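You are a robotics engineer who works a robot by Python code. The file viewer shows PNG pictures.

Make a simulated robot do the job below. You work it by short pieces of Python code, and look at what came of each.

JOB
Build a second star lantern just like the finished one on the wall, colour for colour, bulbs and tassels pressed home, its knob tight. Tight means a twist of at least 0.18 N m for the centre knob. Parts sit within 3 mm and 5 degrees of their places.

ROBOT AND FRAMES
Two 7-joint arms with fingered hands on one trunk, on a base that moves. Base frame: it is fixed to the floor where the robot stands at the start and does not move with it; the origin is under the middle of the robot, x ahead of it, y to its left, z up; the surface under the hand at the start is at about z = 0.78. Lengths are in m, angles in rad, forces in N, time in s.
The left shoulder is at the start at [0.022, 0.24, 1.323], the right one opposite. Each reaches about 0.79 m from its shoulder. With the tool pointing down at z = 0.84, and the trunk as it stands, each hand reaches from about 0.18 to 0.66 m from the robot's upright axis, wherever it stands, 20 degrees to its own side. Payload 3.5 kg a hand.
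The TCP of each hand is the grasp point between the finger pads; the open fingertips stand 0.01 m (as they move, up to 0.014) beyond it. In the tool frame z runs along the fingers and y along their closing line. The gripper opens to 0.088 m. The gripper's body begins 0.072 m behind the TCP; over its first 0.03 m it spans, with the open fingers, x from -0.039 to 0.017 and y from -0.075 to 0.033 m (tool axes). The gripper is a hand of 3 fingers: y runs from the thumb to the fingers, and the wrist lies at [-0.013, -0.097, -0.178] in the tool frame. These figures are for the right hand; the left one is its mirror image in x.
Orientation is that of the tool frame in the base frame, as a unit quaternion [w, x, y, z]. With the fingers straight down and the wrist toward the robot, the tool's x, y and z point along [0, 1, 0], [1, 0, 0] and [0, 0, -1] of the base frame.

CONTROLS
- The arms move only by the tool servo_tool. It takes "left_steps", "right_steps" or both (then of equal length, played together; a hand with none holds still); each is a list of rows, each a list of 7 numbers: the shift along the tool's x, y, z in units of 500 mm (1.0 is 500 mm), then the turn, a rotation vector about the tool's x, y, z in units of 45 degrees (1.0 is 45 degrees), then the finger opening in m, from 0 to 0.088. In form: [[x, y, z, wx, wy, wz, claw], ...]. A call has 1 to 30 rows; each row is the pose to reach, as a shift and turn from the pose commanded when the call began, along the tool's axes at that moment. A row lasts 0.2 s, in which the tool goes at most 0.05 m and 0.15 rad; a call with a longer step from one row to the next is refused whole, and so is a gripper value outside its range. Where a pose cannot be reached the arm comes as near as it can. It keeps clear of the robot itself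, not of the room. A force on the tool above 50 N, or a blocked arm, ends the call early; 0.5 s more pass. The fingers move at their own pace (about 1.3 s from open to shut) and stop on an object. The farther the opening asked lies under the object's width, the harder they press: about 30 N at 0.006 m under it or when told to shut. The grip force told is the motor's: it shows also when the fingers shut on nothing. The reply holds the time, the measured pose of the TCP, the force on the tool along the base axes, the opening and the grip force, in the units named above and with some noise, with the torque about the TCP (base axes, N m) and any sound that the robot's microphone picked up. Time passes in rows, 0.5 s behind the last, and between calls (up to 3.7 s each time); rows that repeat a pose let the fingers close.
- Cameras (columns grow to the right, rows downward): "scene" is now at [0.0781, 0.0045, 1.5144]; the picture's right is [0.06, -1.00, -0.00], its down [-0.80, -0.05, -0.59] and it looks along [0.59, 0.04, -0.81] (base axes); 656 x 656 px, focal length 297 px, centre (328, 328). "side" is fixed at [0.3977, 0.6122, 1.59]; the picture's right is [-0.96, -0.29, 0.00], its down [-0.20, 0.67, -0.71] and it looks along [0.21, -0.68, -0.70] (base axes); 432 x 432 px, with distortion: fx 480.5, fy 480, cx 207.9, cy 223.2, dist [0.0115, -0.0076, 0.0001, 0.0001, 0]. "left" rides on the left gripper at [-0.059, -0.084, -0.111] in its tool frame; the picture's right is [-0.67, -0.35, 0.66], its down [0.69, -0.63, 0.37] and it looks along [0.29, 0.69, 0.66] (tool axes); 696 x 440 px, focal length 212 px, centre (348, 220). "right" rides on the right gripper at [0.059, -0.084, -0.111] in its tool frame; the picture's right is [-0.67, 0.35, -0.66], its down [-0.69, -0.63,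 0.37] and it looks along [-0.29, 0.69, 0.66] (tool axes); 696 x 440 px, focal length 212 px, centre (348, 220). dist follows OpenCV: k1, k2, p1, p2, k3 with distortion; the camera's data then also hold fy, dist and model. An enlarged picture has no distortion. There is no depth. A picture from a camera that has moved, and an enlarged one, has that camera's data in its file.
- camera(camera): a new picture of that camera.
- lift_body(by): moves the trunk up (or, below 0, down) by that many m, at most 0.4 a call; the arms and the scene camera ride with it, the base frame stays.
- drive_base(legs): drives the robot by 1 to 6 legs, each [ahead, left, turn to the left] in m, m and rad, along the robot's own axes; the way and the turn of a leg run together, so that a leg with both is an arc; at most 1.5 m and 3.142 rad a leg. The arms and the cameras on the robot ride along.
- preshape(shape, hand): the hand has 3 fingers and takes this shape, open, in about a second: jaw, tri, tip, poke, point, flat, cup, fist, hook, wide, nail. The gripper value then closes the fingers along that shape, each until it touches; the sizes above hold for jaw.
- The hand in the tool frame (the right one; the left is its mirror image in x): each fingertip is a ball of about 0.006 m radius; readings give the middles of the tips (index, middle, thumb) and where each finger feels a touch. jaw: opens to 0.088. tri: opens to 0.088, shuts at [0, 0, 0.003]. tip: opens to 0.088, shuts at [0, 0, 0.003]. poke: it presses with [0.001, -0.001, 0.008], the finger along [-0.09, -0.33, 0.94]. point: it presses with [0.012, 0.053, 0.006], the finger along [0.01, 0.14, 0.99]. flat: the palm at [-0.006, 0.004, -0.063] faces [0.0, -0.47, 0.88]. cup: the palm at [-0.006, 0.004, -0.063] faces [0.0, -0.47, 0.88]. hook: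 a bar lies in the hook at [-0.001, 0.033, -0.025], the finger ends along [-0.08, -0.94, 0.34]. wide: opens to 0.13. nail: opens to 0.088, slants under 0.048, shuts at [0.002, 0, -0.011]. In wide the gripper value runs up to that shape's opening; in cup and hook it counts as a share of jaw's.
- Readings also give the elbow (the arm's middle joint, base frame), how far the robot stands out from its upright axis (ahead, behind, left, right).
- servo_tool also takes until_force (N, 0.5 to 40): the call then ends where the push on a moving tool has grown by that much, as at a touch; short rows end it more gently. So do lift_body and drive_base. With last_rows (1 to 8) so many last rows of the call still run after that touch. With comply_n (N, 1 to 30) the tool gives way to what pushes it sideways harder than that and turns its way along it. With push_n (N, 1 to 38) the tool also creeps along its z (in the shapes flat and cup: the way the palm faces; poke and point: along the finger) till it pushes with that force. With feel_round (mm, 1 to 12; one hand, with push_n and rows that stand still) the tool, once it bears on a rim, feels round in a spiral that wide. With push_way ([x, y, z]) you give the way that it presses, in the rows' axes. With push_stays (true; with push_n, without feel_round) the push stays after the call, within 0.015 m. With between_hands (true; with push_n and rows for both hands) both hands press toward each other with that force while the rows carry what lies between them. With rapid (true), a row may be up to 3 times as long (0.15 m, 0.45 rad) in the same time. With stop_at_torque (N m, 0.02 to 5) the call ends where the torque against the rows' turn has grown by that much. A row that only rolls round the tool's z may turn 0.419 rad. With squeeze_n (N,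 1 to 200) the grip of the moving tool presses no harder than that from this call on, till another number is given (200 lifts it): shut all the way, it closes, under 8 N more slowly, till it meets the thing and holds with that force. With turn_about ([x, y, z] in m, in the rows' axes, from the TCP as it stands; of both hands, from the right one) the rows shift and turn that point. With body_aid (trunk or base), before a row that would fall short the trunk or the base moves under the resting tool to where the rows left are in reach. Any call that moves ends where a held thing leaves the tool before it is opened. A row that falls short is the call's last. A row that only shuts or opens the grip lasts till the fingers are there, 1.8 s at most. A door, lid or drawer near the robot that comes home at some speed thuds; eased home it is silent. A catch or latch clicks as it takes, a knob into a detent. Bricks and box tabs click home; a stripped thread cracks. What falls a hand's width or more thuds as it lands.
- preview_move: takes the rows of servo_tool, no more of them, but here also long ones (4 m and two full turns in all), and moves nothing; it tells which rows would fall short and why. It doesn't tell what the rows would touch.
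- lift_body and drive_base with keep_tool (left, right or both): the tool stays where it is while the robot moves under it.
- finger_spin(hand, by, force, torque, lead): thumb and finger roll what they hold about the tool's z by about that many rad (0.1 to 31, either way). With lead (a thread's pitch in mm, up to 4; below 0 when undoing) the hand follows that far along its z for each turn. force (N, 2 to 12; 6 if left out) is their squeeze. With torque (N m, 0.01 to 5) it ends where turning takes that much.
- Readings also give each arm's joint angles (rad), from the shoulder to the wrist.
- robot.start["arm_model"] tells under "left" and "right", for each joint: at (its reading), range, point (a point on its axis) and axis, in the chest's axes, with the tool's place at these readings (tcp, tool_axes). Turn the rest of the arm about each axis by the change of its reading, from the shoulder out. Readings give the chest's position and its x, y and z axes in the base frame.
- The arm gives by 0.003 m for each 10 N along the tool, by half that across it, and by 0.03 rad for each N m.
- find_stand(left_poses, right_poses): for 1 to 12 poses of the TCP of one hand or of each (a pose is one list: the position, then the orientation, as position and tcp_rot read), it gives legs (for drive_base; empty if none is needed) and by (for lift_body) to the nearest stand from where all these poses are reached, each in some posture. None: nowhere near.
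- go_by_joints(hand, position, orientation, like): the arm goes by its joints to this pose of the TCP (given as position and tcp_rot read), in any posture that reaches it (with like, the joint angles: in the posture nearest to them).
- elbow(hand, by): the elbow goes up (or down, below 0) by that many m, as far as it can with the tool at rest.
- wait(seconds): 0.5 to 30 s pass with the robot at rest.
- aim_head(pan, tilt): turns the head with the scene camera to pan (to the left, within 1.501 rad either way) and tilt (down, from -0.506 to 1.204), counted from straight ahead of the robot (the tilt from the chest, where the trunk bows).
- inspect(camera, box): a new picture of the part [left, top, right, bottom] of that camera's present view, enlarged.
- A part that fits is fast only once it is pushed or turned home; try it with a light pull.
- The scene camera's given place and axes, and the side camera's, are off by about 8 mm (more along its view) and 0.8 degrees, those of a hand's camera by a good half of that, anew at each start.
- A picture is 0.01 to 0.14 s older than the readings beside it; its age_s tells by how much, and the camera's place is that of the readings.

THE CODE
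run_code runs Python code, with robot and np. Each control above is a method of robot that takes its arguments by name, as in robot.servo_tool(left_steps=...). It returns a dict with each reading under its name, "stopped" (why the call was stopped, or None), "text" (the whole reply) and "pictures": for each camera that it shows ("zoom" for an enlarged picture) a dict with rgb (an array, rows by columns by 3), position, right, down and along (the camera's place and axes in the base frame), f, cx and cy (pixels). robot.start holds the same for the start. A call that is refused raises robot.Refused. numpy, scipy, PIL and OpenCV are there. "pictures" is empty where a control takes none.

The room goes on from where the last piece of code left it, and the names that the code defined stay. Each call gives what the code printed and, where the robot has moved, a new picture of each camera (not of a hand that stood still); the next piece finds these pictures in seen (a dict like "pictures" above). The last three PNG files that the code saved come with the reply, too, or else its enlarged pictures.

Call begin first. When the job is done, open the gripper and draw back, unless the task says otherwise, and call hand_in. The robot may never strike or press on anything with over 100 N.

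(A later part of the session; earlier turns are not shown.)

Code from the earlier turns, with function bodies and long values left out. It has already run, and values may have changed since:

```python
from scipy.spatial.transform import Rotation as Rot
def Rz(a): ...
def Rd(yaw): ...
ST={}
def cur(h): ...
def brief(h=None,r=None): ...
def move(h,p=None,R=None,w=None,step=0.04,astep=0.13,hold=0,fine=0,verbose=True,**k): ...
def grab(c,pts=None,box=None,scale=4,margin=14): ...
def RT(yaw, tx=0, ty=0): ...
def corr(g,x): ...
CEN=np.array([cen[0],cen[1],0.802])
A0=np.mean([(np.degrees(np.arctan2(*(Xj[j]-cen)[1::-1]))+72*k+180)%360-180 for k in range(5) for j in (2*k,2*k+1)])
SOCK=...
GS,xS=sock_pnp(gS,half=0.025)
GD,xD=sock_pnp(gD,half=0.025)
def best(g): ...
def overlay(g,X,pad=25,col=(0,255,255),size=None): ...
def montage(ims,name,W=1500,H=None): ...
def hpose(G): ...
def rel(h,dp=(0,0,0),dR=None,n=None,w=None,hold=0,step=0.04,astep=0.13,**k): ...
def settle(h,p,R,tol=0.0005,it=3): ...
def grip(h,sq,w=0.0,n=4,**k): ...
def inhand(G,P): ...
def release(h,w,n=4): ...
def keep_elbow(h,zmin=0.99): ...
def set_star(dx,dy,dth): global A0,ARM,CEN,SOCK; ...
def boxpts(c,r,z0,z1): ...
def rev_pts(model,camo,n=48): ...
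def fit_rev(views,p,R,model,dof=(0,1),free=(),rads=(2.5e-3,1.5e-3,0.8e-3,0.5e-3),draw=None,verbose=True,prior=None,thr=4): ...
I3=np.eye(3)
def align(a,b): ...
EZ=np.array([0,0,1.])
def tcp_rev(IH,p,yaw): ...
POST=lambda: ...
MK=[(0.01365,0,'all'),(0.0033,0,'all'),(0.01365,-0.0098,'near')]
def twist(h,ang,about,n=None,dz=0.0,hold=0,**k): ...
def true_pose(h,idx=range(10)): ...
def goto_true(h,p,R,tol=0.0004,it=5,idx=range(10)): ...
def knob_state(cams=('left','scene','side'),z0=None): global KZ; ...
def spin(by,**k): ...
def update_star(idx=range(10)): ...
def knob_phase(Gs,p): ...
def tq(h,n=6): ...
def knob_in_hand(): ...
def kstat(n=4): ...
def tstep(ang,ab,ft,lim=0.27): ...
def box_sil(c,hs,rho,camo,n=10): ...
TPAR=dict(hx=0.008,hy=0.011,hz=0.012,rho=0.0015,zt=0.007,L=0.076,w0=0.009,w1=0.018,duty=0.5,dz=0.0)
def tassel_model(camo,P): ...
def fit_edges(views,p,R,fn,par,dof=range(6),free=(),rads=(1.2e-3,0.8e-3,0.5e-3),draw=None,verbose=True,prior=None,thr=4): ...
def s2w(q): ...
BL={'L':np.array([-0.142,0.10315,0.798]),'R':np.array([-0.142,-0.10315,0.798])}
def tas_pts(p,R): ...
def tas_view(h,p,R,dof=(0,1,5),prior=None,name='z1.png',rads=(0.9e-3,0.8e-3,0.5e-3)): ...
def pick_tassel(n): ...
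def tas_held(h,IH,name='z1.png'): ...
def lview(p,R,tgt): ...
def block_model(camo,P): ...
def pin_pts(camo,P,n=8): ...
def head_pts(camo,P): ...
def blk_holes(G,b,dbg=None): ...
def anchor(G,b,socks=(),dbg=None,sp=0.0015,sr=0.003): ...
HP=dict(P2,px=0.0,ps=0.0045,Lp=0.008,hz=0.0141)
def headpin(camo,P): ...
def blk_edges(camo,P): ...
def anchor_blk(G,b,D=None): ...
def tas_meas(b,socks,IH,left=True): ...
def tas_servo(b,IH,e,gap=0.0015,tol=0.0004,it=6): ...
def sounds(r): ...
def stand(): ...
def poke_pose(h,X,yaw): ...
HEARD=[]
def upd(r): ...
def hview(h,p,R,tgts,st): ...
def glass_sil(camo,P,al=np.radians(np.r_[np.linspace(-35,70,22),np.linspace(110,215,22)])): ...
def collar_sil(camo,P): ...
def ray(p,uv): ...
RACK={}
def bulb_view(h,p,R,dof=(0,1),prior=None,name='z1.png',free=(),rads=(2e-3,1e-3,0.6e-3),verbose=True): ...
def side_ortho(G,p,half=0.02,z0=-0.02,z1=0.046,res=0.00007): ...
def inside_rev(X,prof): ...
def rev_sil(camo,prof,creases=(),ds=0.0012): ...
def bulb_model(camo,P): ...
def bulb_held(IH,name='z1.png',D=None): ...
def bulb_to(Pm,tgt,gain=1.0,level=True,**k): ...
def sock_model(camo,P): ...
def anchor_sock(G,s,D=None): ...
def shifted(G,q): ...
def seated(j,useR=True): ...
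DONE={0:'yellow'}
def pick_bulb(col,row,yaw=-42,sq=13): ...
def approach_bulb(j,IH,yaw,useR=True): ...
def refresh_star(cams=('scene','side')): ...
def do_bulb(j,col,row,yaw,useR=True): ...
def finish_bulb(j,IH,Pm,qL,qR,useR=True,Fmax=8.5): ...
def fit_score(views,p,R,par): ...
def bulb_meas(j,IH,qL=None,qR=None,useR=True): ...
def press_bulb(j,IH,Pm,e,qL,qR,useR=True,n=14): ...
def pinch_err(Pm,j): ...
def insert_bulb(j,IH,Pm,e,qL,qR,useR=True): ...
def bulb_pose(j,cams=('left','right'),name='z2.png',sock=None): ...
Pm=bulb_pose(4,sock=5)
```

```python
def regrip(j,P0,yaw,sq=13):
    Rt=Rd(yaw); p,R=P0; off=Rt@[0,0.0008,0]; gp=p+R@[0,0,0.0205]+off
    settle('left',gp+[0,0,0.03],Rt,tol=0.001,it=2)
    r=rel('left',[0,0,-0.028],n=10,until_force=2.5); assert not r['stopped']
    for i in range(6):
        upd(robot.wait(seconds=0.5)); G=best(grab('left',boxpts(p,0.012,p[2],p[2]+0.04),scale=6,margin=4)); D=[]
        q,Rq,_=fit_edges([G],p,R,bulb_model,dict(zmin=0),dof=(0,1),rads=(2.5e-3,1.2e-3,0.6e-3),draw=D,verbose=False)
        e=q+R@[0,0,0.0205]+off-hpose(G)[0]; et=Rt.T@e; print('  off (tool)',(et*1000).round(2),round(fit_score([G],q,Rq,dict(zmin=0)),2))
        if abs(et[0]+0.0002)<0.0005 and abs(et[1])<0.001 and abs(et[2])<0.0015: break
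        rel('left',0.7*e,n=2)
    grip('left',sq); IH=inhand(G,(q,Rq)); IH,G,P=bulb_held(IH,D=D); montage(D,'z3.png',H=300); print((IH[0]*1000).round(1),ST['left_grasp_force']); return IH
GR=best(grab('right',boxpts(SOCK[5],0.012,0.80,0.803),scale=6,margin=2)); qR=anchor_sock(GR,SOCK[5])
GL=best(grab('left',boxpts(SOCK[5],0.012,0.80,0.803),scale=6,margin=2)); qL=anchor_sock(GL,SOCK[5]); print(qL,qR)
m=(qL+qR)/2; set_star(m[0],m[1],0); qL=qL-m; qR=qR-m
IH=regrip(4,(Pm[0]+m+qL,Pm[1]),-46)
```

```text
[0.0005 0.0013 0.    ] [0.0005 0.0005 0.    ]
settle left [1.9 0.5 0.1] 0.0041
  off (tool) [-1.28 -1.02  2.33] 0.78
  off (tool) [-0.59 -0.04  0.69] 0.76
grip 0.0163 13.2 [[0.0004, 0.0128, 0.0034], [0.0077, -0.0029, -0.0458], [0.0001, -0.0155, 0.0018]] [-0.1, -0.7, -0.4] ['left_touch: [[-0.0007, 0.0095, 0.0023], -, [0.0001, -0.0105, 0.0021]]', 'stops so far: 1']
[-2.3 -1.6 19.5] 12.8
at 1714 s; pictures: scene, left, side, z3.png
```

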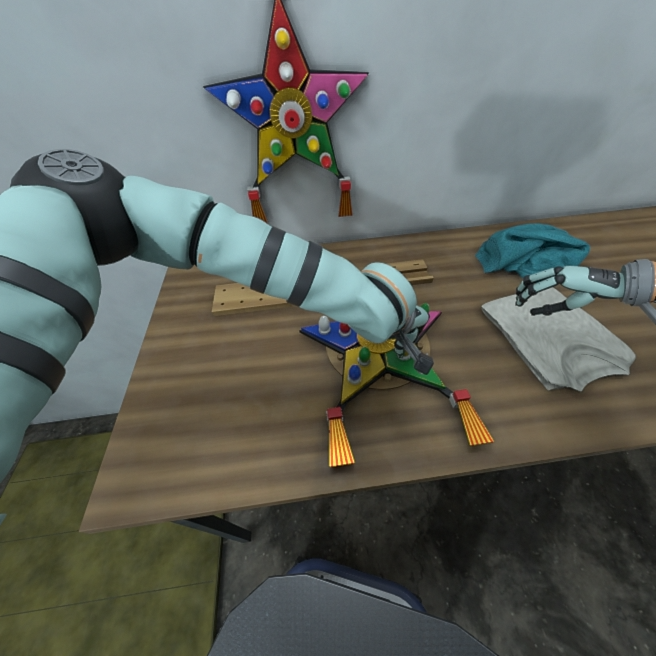

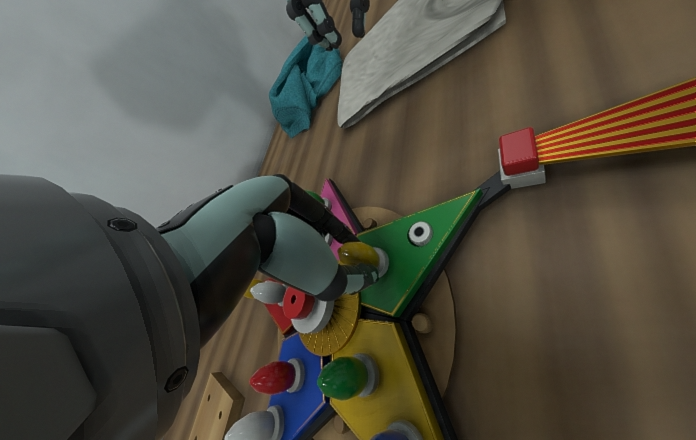

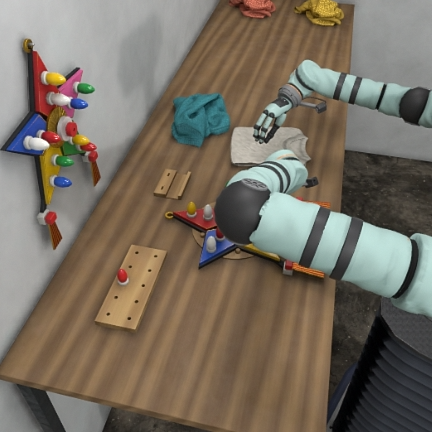

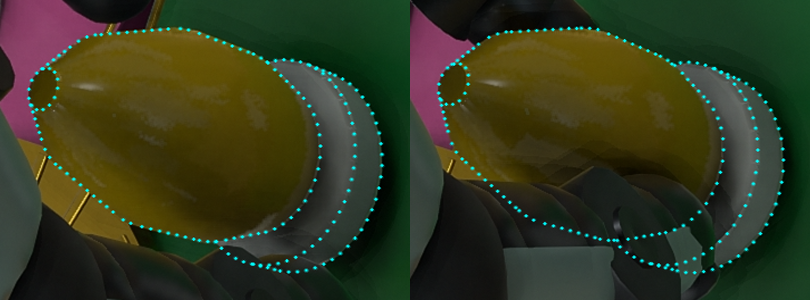

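```python
j=4; IH,Pm,e,qL,qR=bulb_meas(j,IH,qL,qR)
for i in range(6):
    d=pinch_err(Pm,j); r=rel('left',np.r_[-0.6*d,-0.0012],n=4,hold=1); F=tq('left',1)[1]; print('  step',i,(d*1000).round(1),F,ST['left_grasp_force'])
    IH,Pm,e,qL,qR=bulb_meas(j,IH,qL,qR)
    if F[2]>9: break
rel('left',[0,0,0.00028*F[2]],n=4,hold=1); print(tq('left',1)[1])
release('left',0.036); r=rel('left',[0,0,0.042],n=8,hold=1,until_force=3); brief('left'); Pm=bulb_pose(4,sock=5)
```

```text
pin off [-0.1  -0.64 -9.37] left only [-2.06  0.1  -7.85] tilt [2.39 1.49] score 0.24 qL [0.  0.4 0. ] qR [-0.  -0.4  0. ] IH [-2.3 -1.5 19.6]
  step 0 [1.  0.4] [ 1.17 -1.    0.93] 12.9
  pin off [ 0.29 -0.78 -9.38] left only [-2.01  0.18 -8.01] tilt [-0.6   1.39] score 0.39 qL [0.  0.4 0. ] qR [-0.  -0.4  0. ] IH [-1.8 -1.2 19.3]
  step 1 [-0.2  0.4] [ 0.62 -0.1   3.32] 12.9
  pin off [ 0.01 -0.66 -9.4 ] left only [-1.91  0.21 -8.13] tilt [0.23 0.18] score 0.26 qL [0.  0.4 0. ] qR [-0.  -0.4  0. ] IH [-1.8 -1.4 19. ]
  step 2 [ 0.1 -0.2] [0.08 1.25 5.05] 13.0
  pin off [ 0.23  0.58 -9.37] left only [-0.67  0.99 -9.16] tilt [-2.25 -1.1 ] score 0.35 qL [0.  0.4 0. ] qR [-0.  -0.4  0. ] IH [-1.4 -1.6 18.9]
  step 3 [-0.9 -0.3] [0.54 0.17 4.76] 13.7
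  pin off [-0.06  0.78 -9.72] left only [-0.97  1.32 -9.46] tilt [-0.7   0.17] score 0.24 qL [0.  0.4 0. ] qR [-0.  -0.4  0. ] IH [-1.6 -1.2 18.8]
  step 4 [-0.3  0.3] [0.37 0.46 6.09] 13.1
  pin off [ -0.17   0.11 -10.07] left only [-0.75  0.34 -9.62] tilt [-1.48 -0.62] score 0.45 qL [0.  0.4 0. ] qR [-0.  -0.4  0. ] IH [-1.5 -1.3 18.7]
  step 5 [-0.7 -0.2] [0.95 1.61 9.33] 12.6
  pin off [ -0.41  -0.55 -10.03] left only [-1.75  0.17 -9.54] tilt [-0.15  0.67] score 0.26 qL [0.  0.4 0. ] qR [-0.  -0.4  0. ] IH [-1.7 -1.7 17.9]
[-0.88  0.9   2.95]
open 0.0357 [-0.4, 0.6, -0.2]
left p [ 0.5228 -0.2176  0.8585] rpy [  0.1   0.1 -46.3] F [-0.3, 0.5, 0.4] w 0.0357 g 0.1 elb [0.48, 0.129, 1.152] stop None
bulb 4 [-0.12 -0.16 -0.26] tilt [-0.01  0.  ] score 0.79
at 1733 s; pictures: scene, left, side, z1.png, z2.png
```

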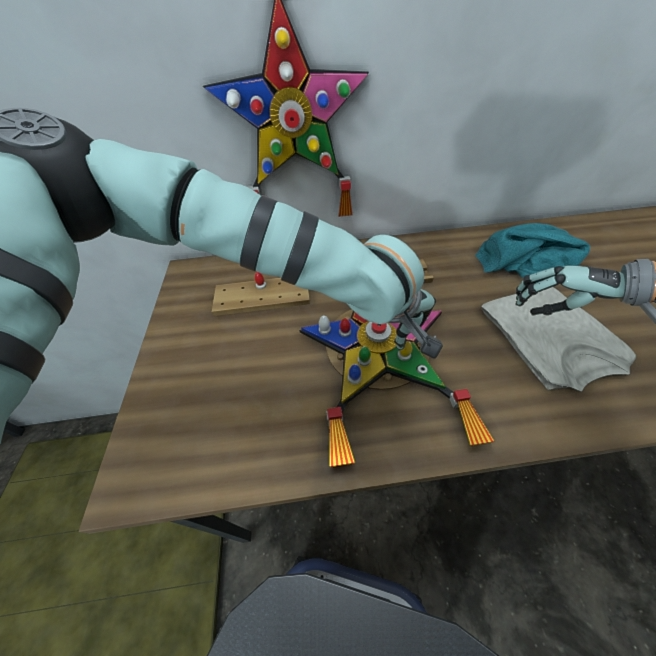

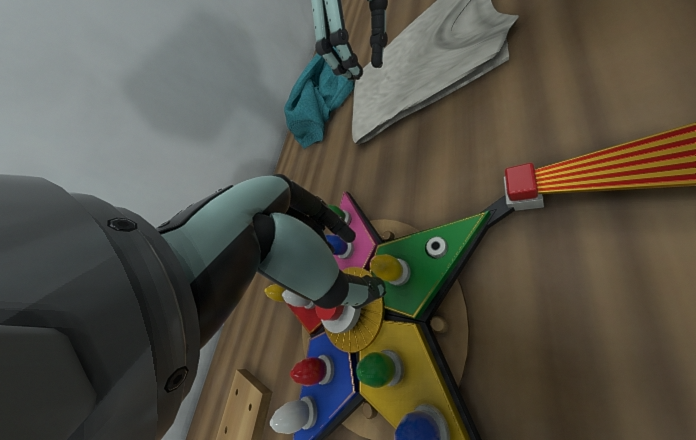

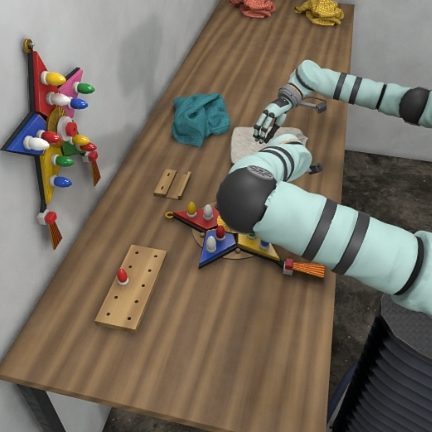

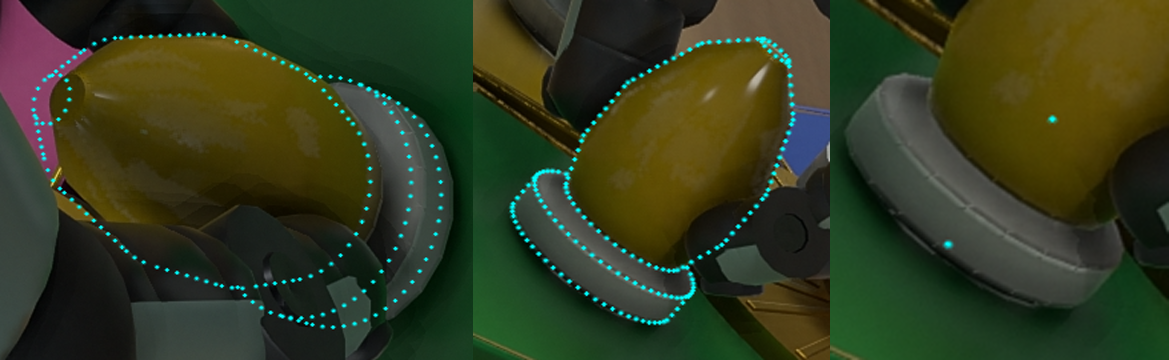

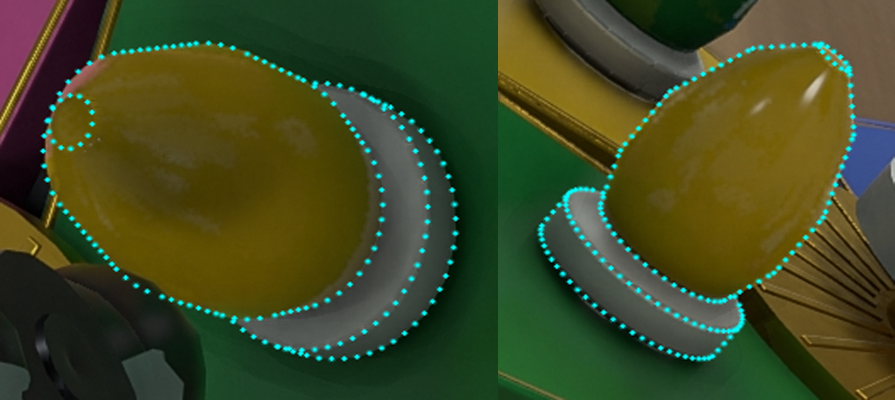

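```python
DONE[4]='yellow'
def pick_bulb(col,row,yaw=-42,sq=13):
    c=RACK[col,row].copy(); c[2]=0.7942; Rt=Rd(yaw); off=np.array([0,0,0.0205])+Rt@[0,0.0008,0]; gp=c+off
    pe,Re=cur('left')
    if pe[2]<0.885: rel('left',[0,0,0.895-pe[2]],step=0.02)
    move('left',[gp[0],gp[1],0.895],Rt,w=0.036,step=0.035,verbose=False); keep_elbow('left',1.02)
    move('left',gp+[0,0,0.035],Rt,step=0.02,verbose=False); settle('left',gp+[0,0,0.03],Rt,tol=0.001,it=2)
    r=rel('left',[0,0,-0.028],n=10,until_force=2.5); assert not r['stopped'], r['stopped']
    for t in range(3):
        for i in range(6):
            upd(robot.wait(seconds=0.5)); G=best(grab('left',boxpts(c,0.012,c[2],c[2]+0.04),scale=6,margin=4)); D=[]
            p,R,_=fit_edges([G],c,I3,bulb_model,dict(zmin=0),dof=(0,1),rads=(2.5e-3,1.2e-3,0.6e-3),draw=D,verbose=False)
            e=p+off-hpose(G)[0]; et=Rt.T@e; print('  pick off (tool)',(et*1000).round(2))
            if abs(et[0]+0.0001)<0.0005 and abs(et[1])<0.001 and abs(et[2])<0.0015: break
            rel('left',0.7*e,n=2)
        grip('left',sq); IH=inhand(G,(p,R)); IH,G,P=bulb_held(IH,D=D)
        if ST['left_grasp_force']>10 and -0.0025<IH[0][0]<0.001: break
        release('left',0.036)
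    else: raise Exception('no firm grip')
    r=rel('left',[0,0,0.018],n=8,hold=2,until_force=5); assert not r['stopped'], r['stopped']
    IH,G,P=bulb_held(IH,D=D); montage(D,'z3.png',H=300); print('  held',(IH[0]*1000).round(1),np.degrees(IH[1][:2,2]).round(1),ST['left_width'],ST['left_grasp_force'])
    assert P[0][2]>0.806
    rel('left',[0,0,0.9-cur('left')[0][2]],step=0.02); return IH
j=5; IH=pick_bulb('red',1); st_=approach_bulb(j,IH,-46); st_=insert_bulb(j,*st_); print(ST['left_grasp_force'])
```

```text
settle left [-0.4  0.9  0.1] 0.0034
  pick off (tool) [ 0.45 -0.9   0.8 ]
  pick off (tool) [0.37 0.84 1.83]
  pick off (tool) [-0.9  -1.54 -0.5 ]
  pick off (tool) [0.3  0.13 0.18]
grip 0.0167 13.1 [[0.0, 0.014, 0.0032], [0.0071, -0.0033, -0.0473], [-0.0006, -0.0141, 0.0022]] [-0.5, -0.3, -0.1] ['left_touch: [[0.0001, 0.0111, 0.0028], -, [0.0002, -0.01, 0.0014]]', 'stops so far: 1']
  held [ 0.3 -0.  20.2] [-0.3  0.9] 0.0167 12.9
  pin off [ 2.17  2.62 16.27] left only [ 2.24  2.5  16.43] tilt [ 0.05 -0.67] score 0.58 qL [-0.7  0.9  0. ] qR [ 0.3 -1.6  0. ] IH [-0.5  0.  20.6]
  pin off [ 0.47 -2.33  6.09] left only [ 0.63 -2.33  5.51] tilt [-0.38  0.77] score 0.47 qL [-0.7  0.9  0. ] qR [ 0.3 -1.6  0. ] IH [-0.4  0.  20.6]
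  pin off [0.4  0.16 1.01] left only [0.67 0.08 0.29] tilt [-0.31  0.74] score 0.45 qL [-0.7  0.9  0. ] qR [ 0.3 -1.6  0. ] IH [-0.5 -0.  20.5]
  pin off [-0.13 -0.53 -2.23] left only [-0.35 -0.43 -2.58] tilt [-0.95  1.56] score 0.45 qL [-0.7  0.9  0. ] qR [ 0.3 -1.6  0. ] IH [-0.7  0.2 20.4]
  step 0 [-0.6  0.2] [ 0.43 -0.31  2.86]
  pin off [-0.16 -0.72 -3.62] left only [ 0.08 -0.81 -4.4 ] tilt [-1.51  1.39] score 0.46 qL [-0.7  0.9  0. ] qR [ 0.3 -1.6  0. ] IH [-0.6  0.3 20.2]
  step 1 [-0.7  0.4] [ 0.03 -0.37  4.38]
  pin off [-0.22 -0.77 -4.57] left only [-0.61 -0.61 -4.88] tilt [-0.54  2.26] score 0.47 qL [-0.7  0.9  0. ] qR [ 0.3 -1.6  0. ] IH [-1.   0.2 20. ]
  step 2 [-0.3  0.7] [-0.4  -0.01  5.64]
  pin off [-0.02  0.05 -5.24] left only [ 0.2  -0.07 -5.75] tilt [-1.55 -0.21] score 0.65 qL [-0.7  0.9  0. ] qR [ 0.3 -1.6  0. ] IH [-0.2 -0.  19.9]
  step 3 [-0.7 -0.1] [-0.79  0.55  5.97]
  pin off [-0.17 -0.82 -8.1 ] left only [-0.32 -0.61 -9.08] tilt [0.25 1.76] score 0.36 qL [-0.7  0.9  0. ] qR [ 0.3 -1.6  0. ] IH [-1.1 -0.5 19.4]
   >> ['heard: snap']
  step 4 [0.1 0.5] [-0.6   0.07  5.69]
  pin off [-0.21 -0.12 -9.55] left only [-0.05 -0.2  -9.79] tilt [-1.03  0.11] score 0.55 qL [-0.7  0.9  0. ] qR [ 0.3 -1.6  0. ] IH [-0.5 -0.3 19.3]
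13.2
at 1776 s; pictures: scene, left, side, z3.png, z1.png
```

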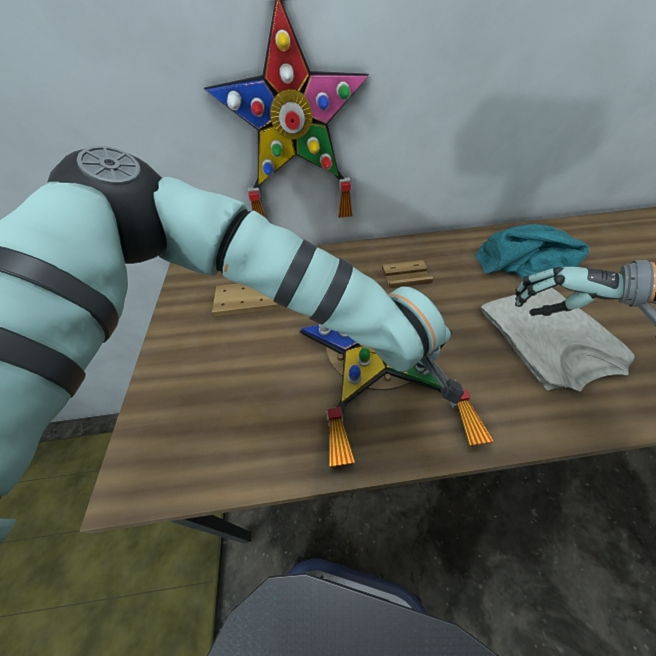

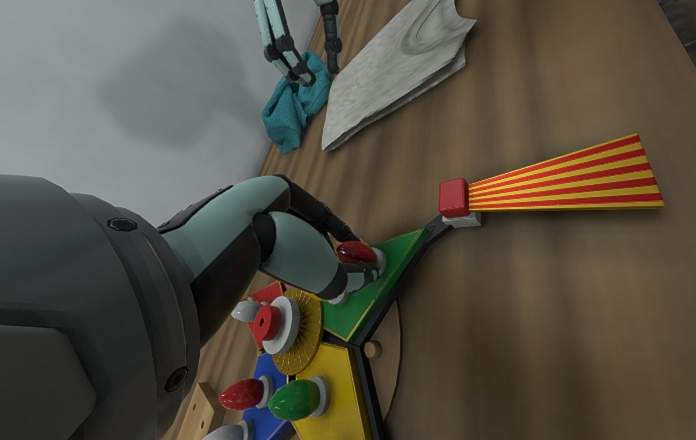

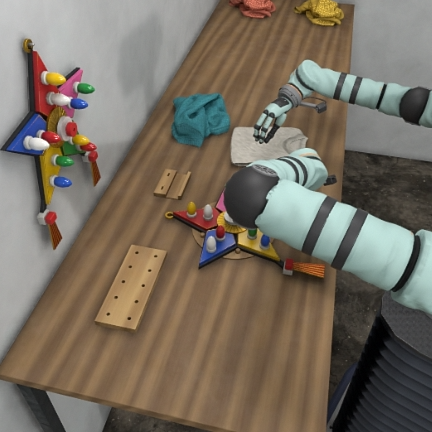

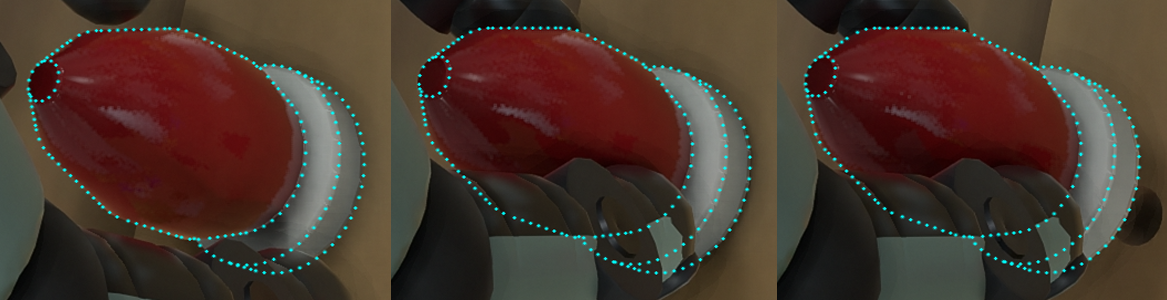

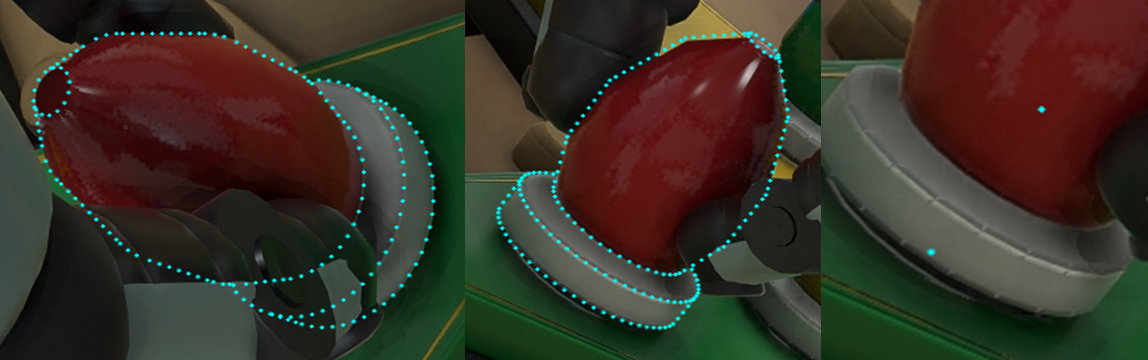

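```python
IH,Pm,e,qL,qR=st_; finish_bulb(j,IH,Pm,qL,qR); DONE[5]='red'
rel('left',[0,0,0.06],step=0.02); move('left',[0.52,0.02,0.92],Rd(-42),step=0.03); move('left',[0.52,0.02,0.88],RT(-45,-30,0),step=0.02,hold=2); upd(robot.wait(seconds=0.5))
XB=np.vstack([SOCK-[0,0,0.005],SOCK+[0,0,0.042]])
FV=dict(left=best(grab('left',XB,scale=6,margin=12)),right=best(grab('right',XB,scale=6,margin=10)),scene=corr(grab('scene',XB,scale=6,margin=10),xS),side=corr(grab('side',XB,scale=6,margin=12),xD))
montage([FV['left']['rgb'],FV['right']['rgb']],'z1.png'); montage([FV['scene']['rgb'],FV['side']['rgb']],'z3.png')
```

```text
pulled [-0.75   0.635 -1.08 ]
  pin off [-0.14 -0.17 -9.8 ] left only [-0.02 -0.24 -9.98] tilt [0.73 0.61] score 0.58 qL [-0.7  0.9  0. ] qR [ 0.3 -1.6  0. ] IH [-0.9 -0.7 20. ]
  pressed [-1.34  0.77  9.8 ]
  pin off [-1.36  0.14 -9.48] left only [-1.36  0.1  -9.31] tilt [-0.26 -0.11] score 0.52 qL [-0.7  0.9  0. ] qR [ 0.3 -1.6  0. ] IH [-0.9 -0.8 18.1]
open 0.036 [0.6, -0.4, 0.8]
left p [ 0.4938 -0.2441  0.8543] rpy [  0.2  -1.3 -46.1] F [-0.1, 0.1, 0.2] w 0.036 g 0.1 elb [0.4749, 0.0953, 1.1572] stop None
seated L [-0.77  0.51 -0.24] [-0.15  0.14]
seated R [-0.58 -0.4   0.19] [0.11 0.08]
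move err 0.0018 0.003 left p [0.5191 0.0189 0.9189] rpy [  0.2   0.1 -42.1] F [-0.4, 0.2, 0.1] w 0.036 g 0.0 elb [0.3712, 0.36, 1.1862] stop None
move err 0.0010 0.003 left p [0.5209 0.0198 0.8805] rpy [  0.1 -30.  -44.9] F [1.1, 0.6, 0.6] w 0.036 g 0.1 elb [0.3507, 0.3923, 1.1355] stop None
at 1799 s; pictures: scene, left, side, z2.png, z1.png, z3.png
```

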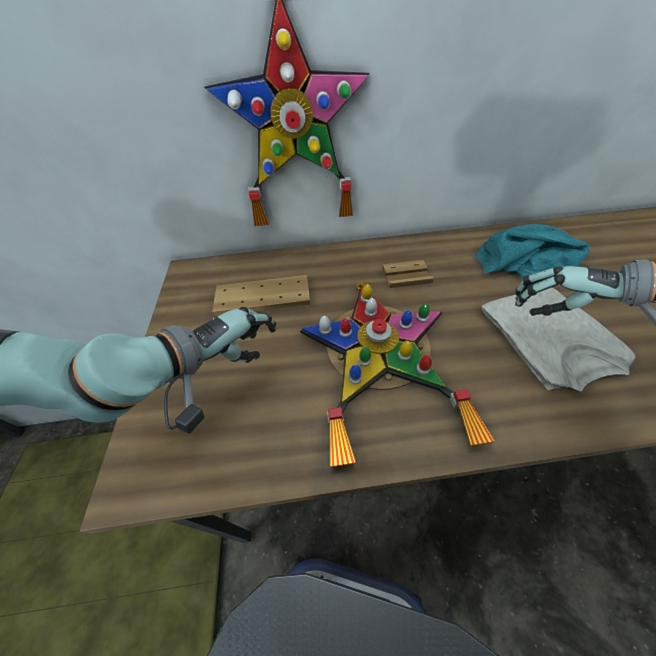

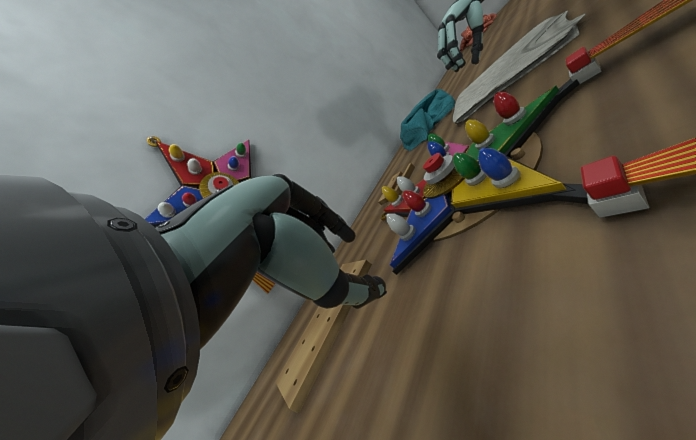

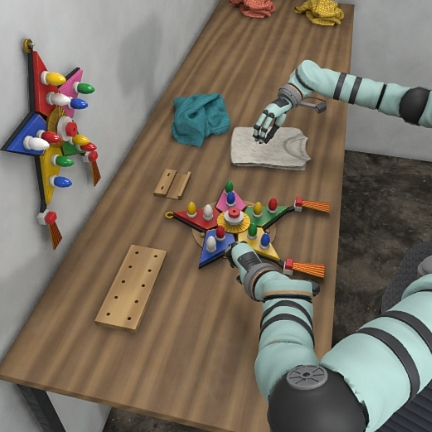

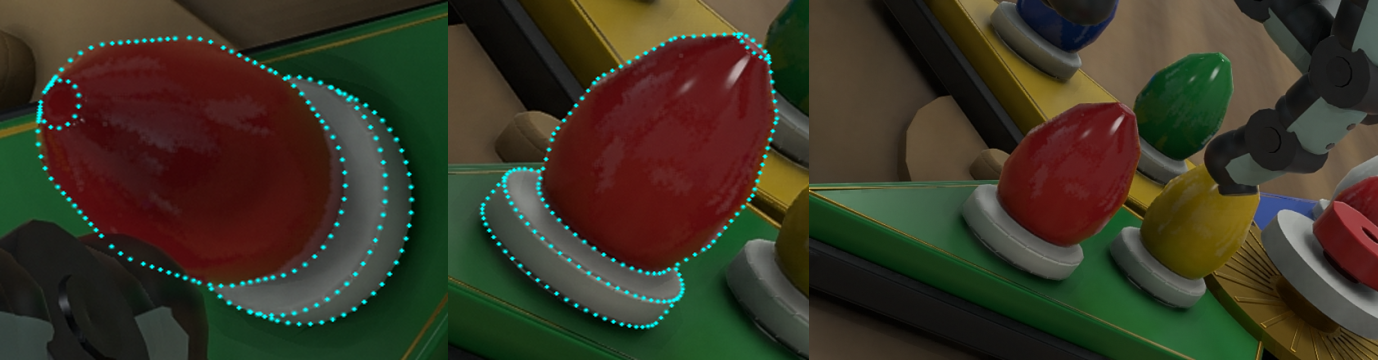

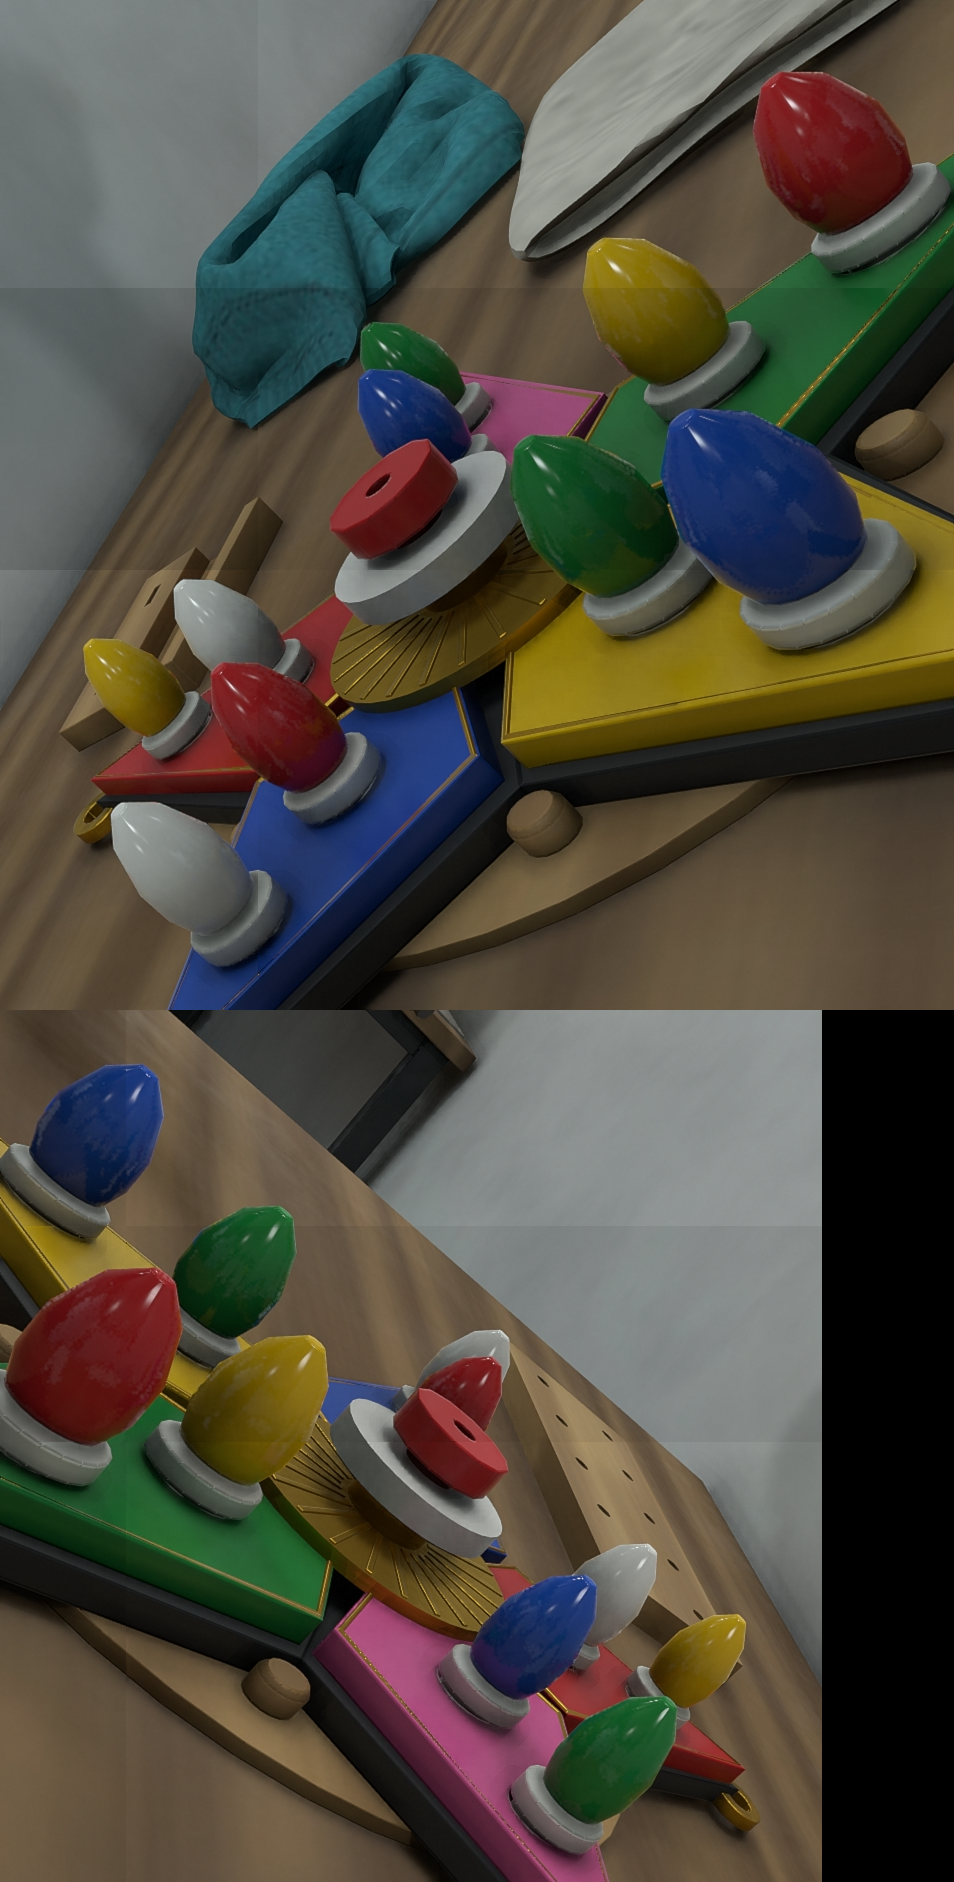

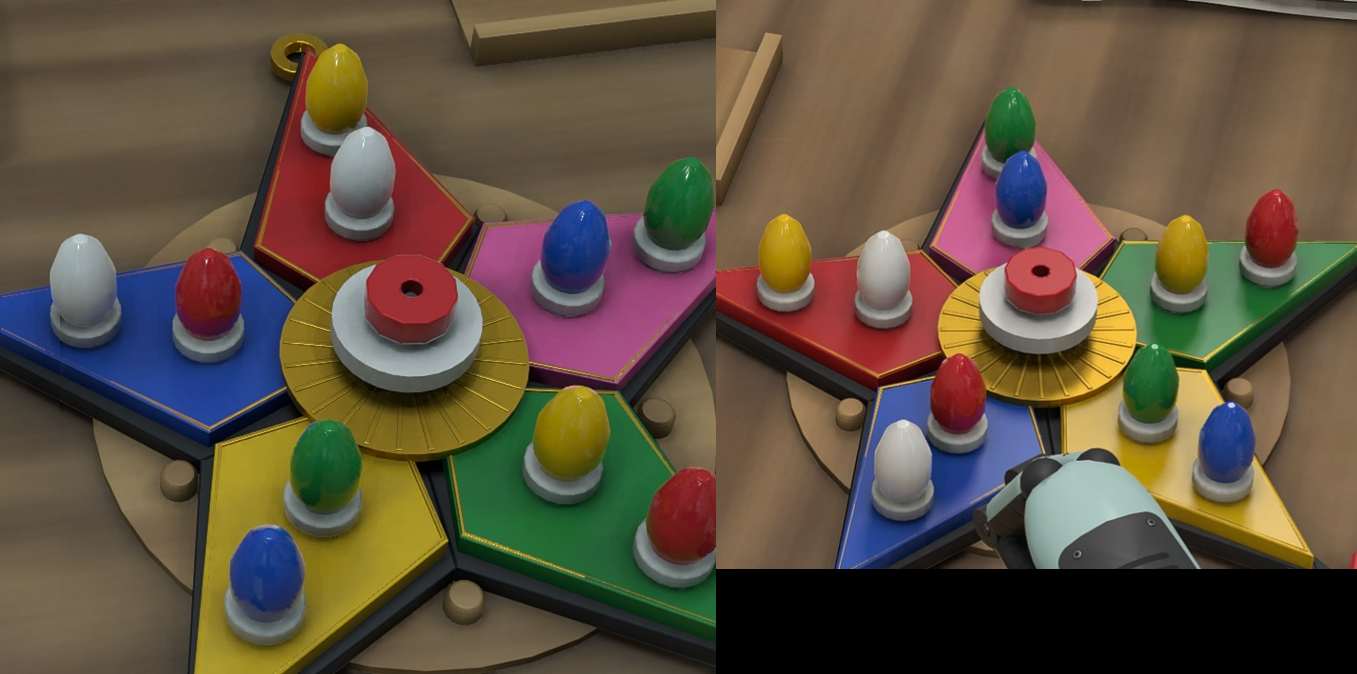

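```python
import traceback
out=[]
for j in range(10):
    s=SOCK[j]; row=[]
    p,R,_=fit_edges([FV['scene'],FV['side']],s,I3,bulb_model,dict(zmin=0),dof=range(5),prior=(0.003,0.003,0.003,0.05,0.05,0.01),rads=(2.5e-3,1.2e-3,0.7e-3),verbose=False); out.append((p,R))
    print(j,DONE[j],((p-s)*1000).round(2),np.degrees(R[:2,2]).round(2),round(fit_score([FV['scene'],FV['side']],p,R,dict(zmin=0)),2))
# rigid fit of the socket pattern
A=(SOCK-CEN)[:,:2]; B=np.array([o[0]-CEN for o in out])[:,:2]; a=A-A.mean(0); b_=B-B.mean(0); th=np.arctan2((a[:,0]*b_[:,1]-a[:,1]*b_[:,0]).sum(),(a*b_).sum()); t=B.mean(0)-Rz(np.degrees(th))[:2,:2]@A.mean(0); set_star(t[0],t[1],np.degrees(th))
print(CEN,A0); print(((np.array([o[0] for o in out])-SOCK)*1000).round(2))
gw=grab('scene',box=[195,0,380,235],scale=4); gs=grab('scene',box=[295,275,500,472],scale=4); montage([gw['rgb'],gs['rgb']],'z1.png',W=1700,H=750)
```

```text
0 yellow [-0.29  0.42 -0.32] [-0.13  0.09] 0.72
1 white [-0.28  0.34 -0.49] [-0.05 -0.01] 0.78
2 blue [-0.19  0.19 -0.51] [-0.19  0.24] 0.6
3 green [-0.07  0.16 -0.47] [-0.46  0.48] 0.55
4 yellow [-0.35  0.15 -0.33] [ 0.16 -0.14] 0.75
5 red [-0.2  -0.05 -0.41] [-0.19  0.42] 0.64
6 green [-0.48  0.09 -0.37] [-0.01 -0.02] 0.66
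7 blue [-0.54  0.01 -0.34] [ 0.04 -0.2 ] 0.71
8 red [-0.43  0.23 -0.38] [-0.38  0.1 ] 0.7
9 white [-0.6   0.28 -0.45] [0.06 0.03] 0.77
[ 0.5711 -0.1791  0.802 ] 3.451826265156413
[[ 0.07  0.   -0.32]
 [ 0.07  0.01 -0.49]
 [ 0.02 -0.05 -0.51]
 [ 0.05 -0.11 -0.47]
 [-0.09  0.08 -0.33]
 [-0.01 -0.05 -0.41]
 [-0.06  0.03 -0.37]
 [-0.07  0.03 -0.34]
 [ 0.05  0.01 -0.38]
 [-0.03  0.04 -0.45]]
at 1799 s; pictures: z1.png
```

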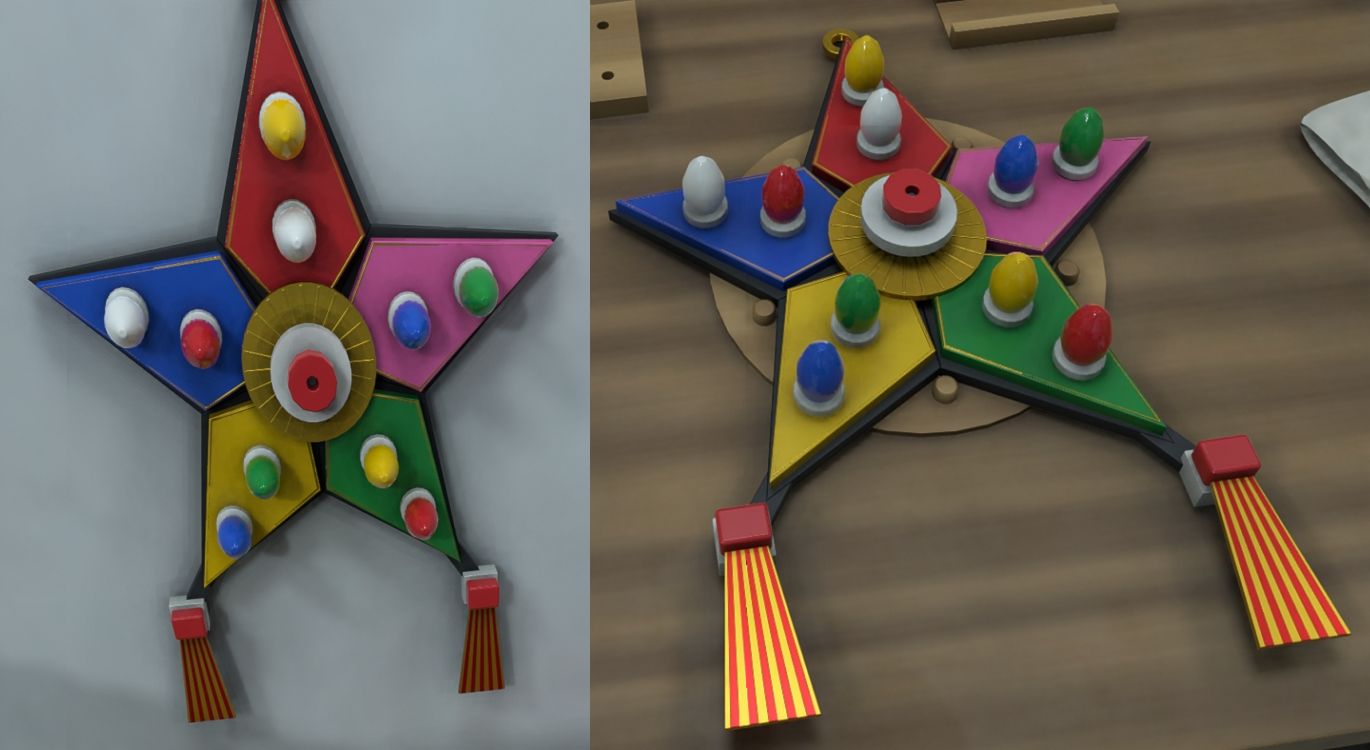

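```python
D=[]
p,R,_=fit_rev([FV['scene'],FV['side']],np.array([*CEN[:2],0.8357]),I3,MK,dof=range(5),draw=D,prior=(0.002,0.002,0.003,0.03,0.03,0.001),rads=(2e-3,1.2e-3,0.7e-3,0.5e-3)); print('knob',p,(p-CEN)[:2]*1000)
move('left',[0.52,0.06,0.88],RT(-45,-30,0),step=0.02,hold=2)
for k in 'LR':
    b=s2w(BL[k]); X=np.vstack([tas_pts(b,Rz(A0)),boxpts(b,0.015,0.78,0.80)])
    vs=[corr(grab('scene',X,scale=6,margin=6),xS),corr(grab('side',X,scale=6,margin=6),xD)]
    q,Rq,_=fit_edges(vs,b,Rz(A0),head_pts,HP,dof=(0,1,2),rads=(1.5e-3,0.8e-3,0.5e-3),verbose=False,draw=D)
    q2,Rq2,_=fit_edges(vs,q,Rz(A0),tassel_model,TPAR,dof=range(6),rads=(0.8e-3,0.5e-3),verbose=False,prior=(0.002,)*3+(0.03,)*3)
    print(k,'head',((q-b)*1000).round(2),'whole',((q2-b)*1000).round(2),Rot.from_matrix(Rz(A0).T@Rq2).as_euler('xyz',degrees=True).round(2))
gl=grab('left',boxpts(s2w(BL['L']),0.018,0.785,0.815),scale=5,margin=4); gr=grab('right',boxpts(s2w(BL['R']),0.018,0.785,0.815),scale=4,margin=4)
montage(D,'z2.png',H=240); montage([gl['rgb'],gr['rgb']],'z1.png',H=440)
```

```text
p [ 0.571  -0.1791  0.8357] axis [-0.007 -0.004  1.   ] n 194 med 0.122 inl 143 
knob [ 0.571  -0.1791  0.8357] [-0.0676  0.0463]
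move err 0.0021 0.004 left p [0.5206 0.0584 0.8788] rpy [  0.1 -29.9 -44.9] F [-0.5, -0.1, 0.4] w 0.036 g 0.0 elb [0.3193, 0.4087, 1.1492] stop None
L head [0.03 0.11 0.  ] whole [ 0.07 -0.25  0.1 ] [-0.14 -0.22 -0.03]
R head [-0.21  0.66  0.35] whole [-0.1   0.35  0.27] [-0.18 -0.46  0.01]
at 1800 s; pictures: scene, left, side, z2.png, z1.png
```

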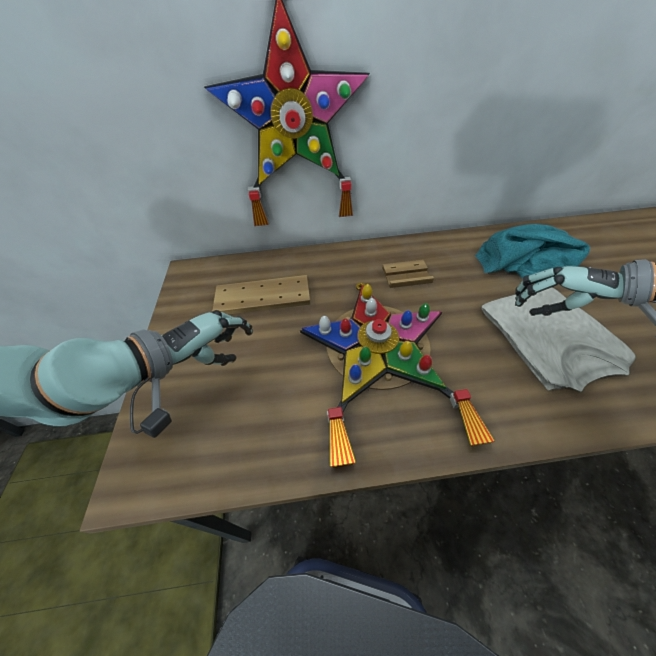

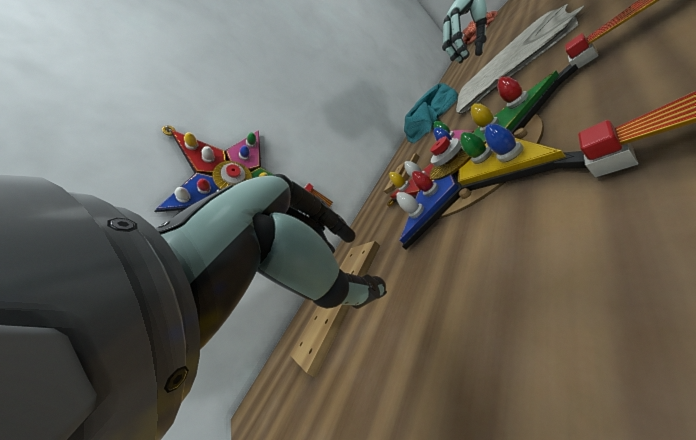

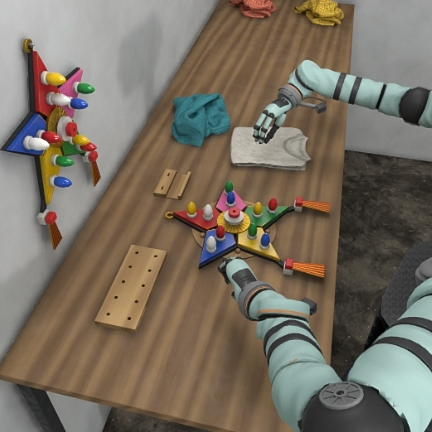

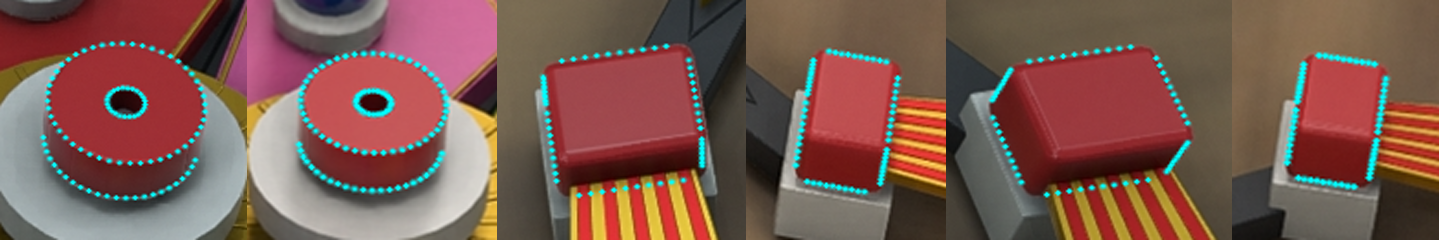

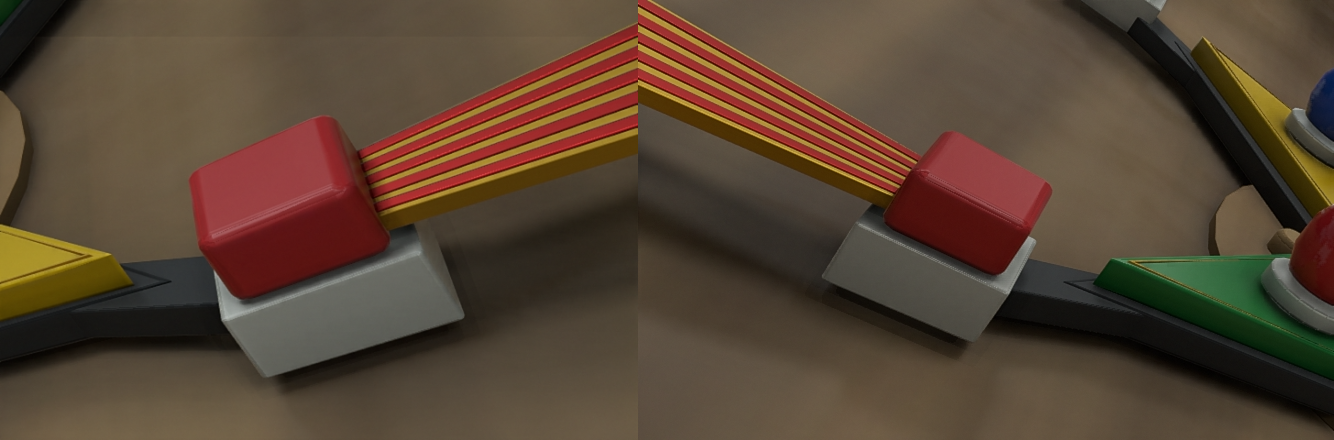

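```python
move('left',[0.50,0.10,0.96],RT(-35,-10,0),step=0.03); move('left',[0.42,0.17,0.99],Rd(-20),w=0.088,step=0.03,hold=4)
move('right',[0.50,-0.47,0.96],RT(40,-15,0),step=0.03); move('right',[0.38,-0.52,0.99],Rd(10),w=0.088,step=0.03,hold=4)
upd(robot.wait(seconds=3)); brief('left'); brief('right')
gs=grab('scene',box=[295,275,500,472],scale=4); g2=grab('side',box=[155,170,340,290],scale=4); montage([gs['rgb'],g2['rgb']],'z1.png',W=1700,H=560); print(len(HEARD),set(str(h[1]) for h in HEARD))
```

```text
move err 0.0020 0.010 left p [0.4989 0.1017 0.9599] rpy [ -0.3 -10.5 -35.1] F [-0.1, 0.3, -0.2] w 0.036 g 0.0 elb [0.2584, 0.4384, 1.1427] stop None
move err 0.0665 0.187 left p [0.4705 0.1302 0.9731] rpy [ -0.7  -5.9 -28.9] F [0.0, 0.3, 0.5] w 0.078 g 0.0 elb [0.22, 0.4432, 1.1605] stop None
move err 0.0045 0.004 right p [ 0.5028 -0.4711  0.9633] rpy [  0.2 -15.   39.8] F [-0.3, -0.8, 0.2] w 0.0195 g 0.0 elb [0.1212, -0.5882, 1.0512] stop None
move err 0.0032 0.006 right p [ 0.377  -0.5189  0.99  ] rpy [-0.2 -0.1 10.2] F [0.9, -0.4, 0.2] w 0.0822 g 0.0 elb [-0.0033, -0.5934, 1.1549] stop None
left p [0.4692 0.13   0.9741] rpy [ -0.7  -5.9 -28.9] F [0.9, -0.2, 1.0] w 0.078 g 0.0 elb [0.2218, 0.4411, 1.16] stop None
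right p [ 0.3771 -0.5189  0.99  ] rpy [-0.2 -0.1 10.2] F [-0.4, -0.2, 0.1] w 0.0822 g 0.0 elb [-0.0033, -0.5934, 1.1549] stop None
10 {"['heard: snap']"}
at 1811 s; pictures: scene, right, left, side, z1.png
```

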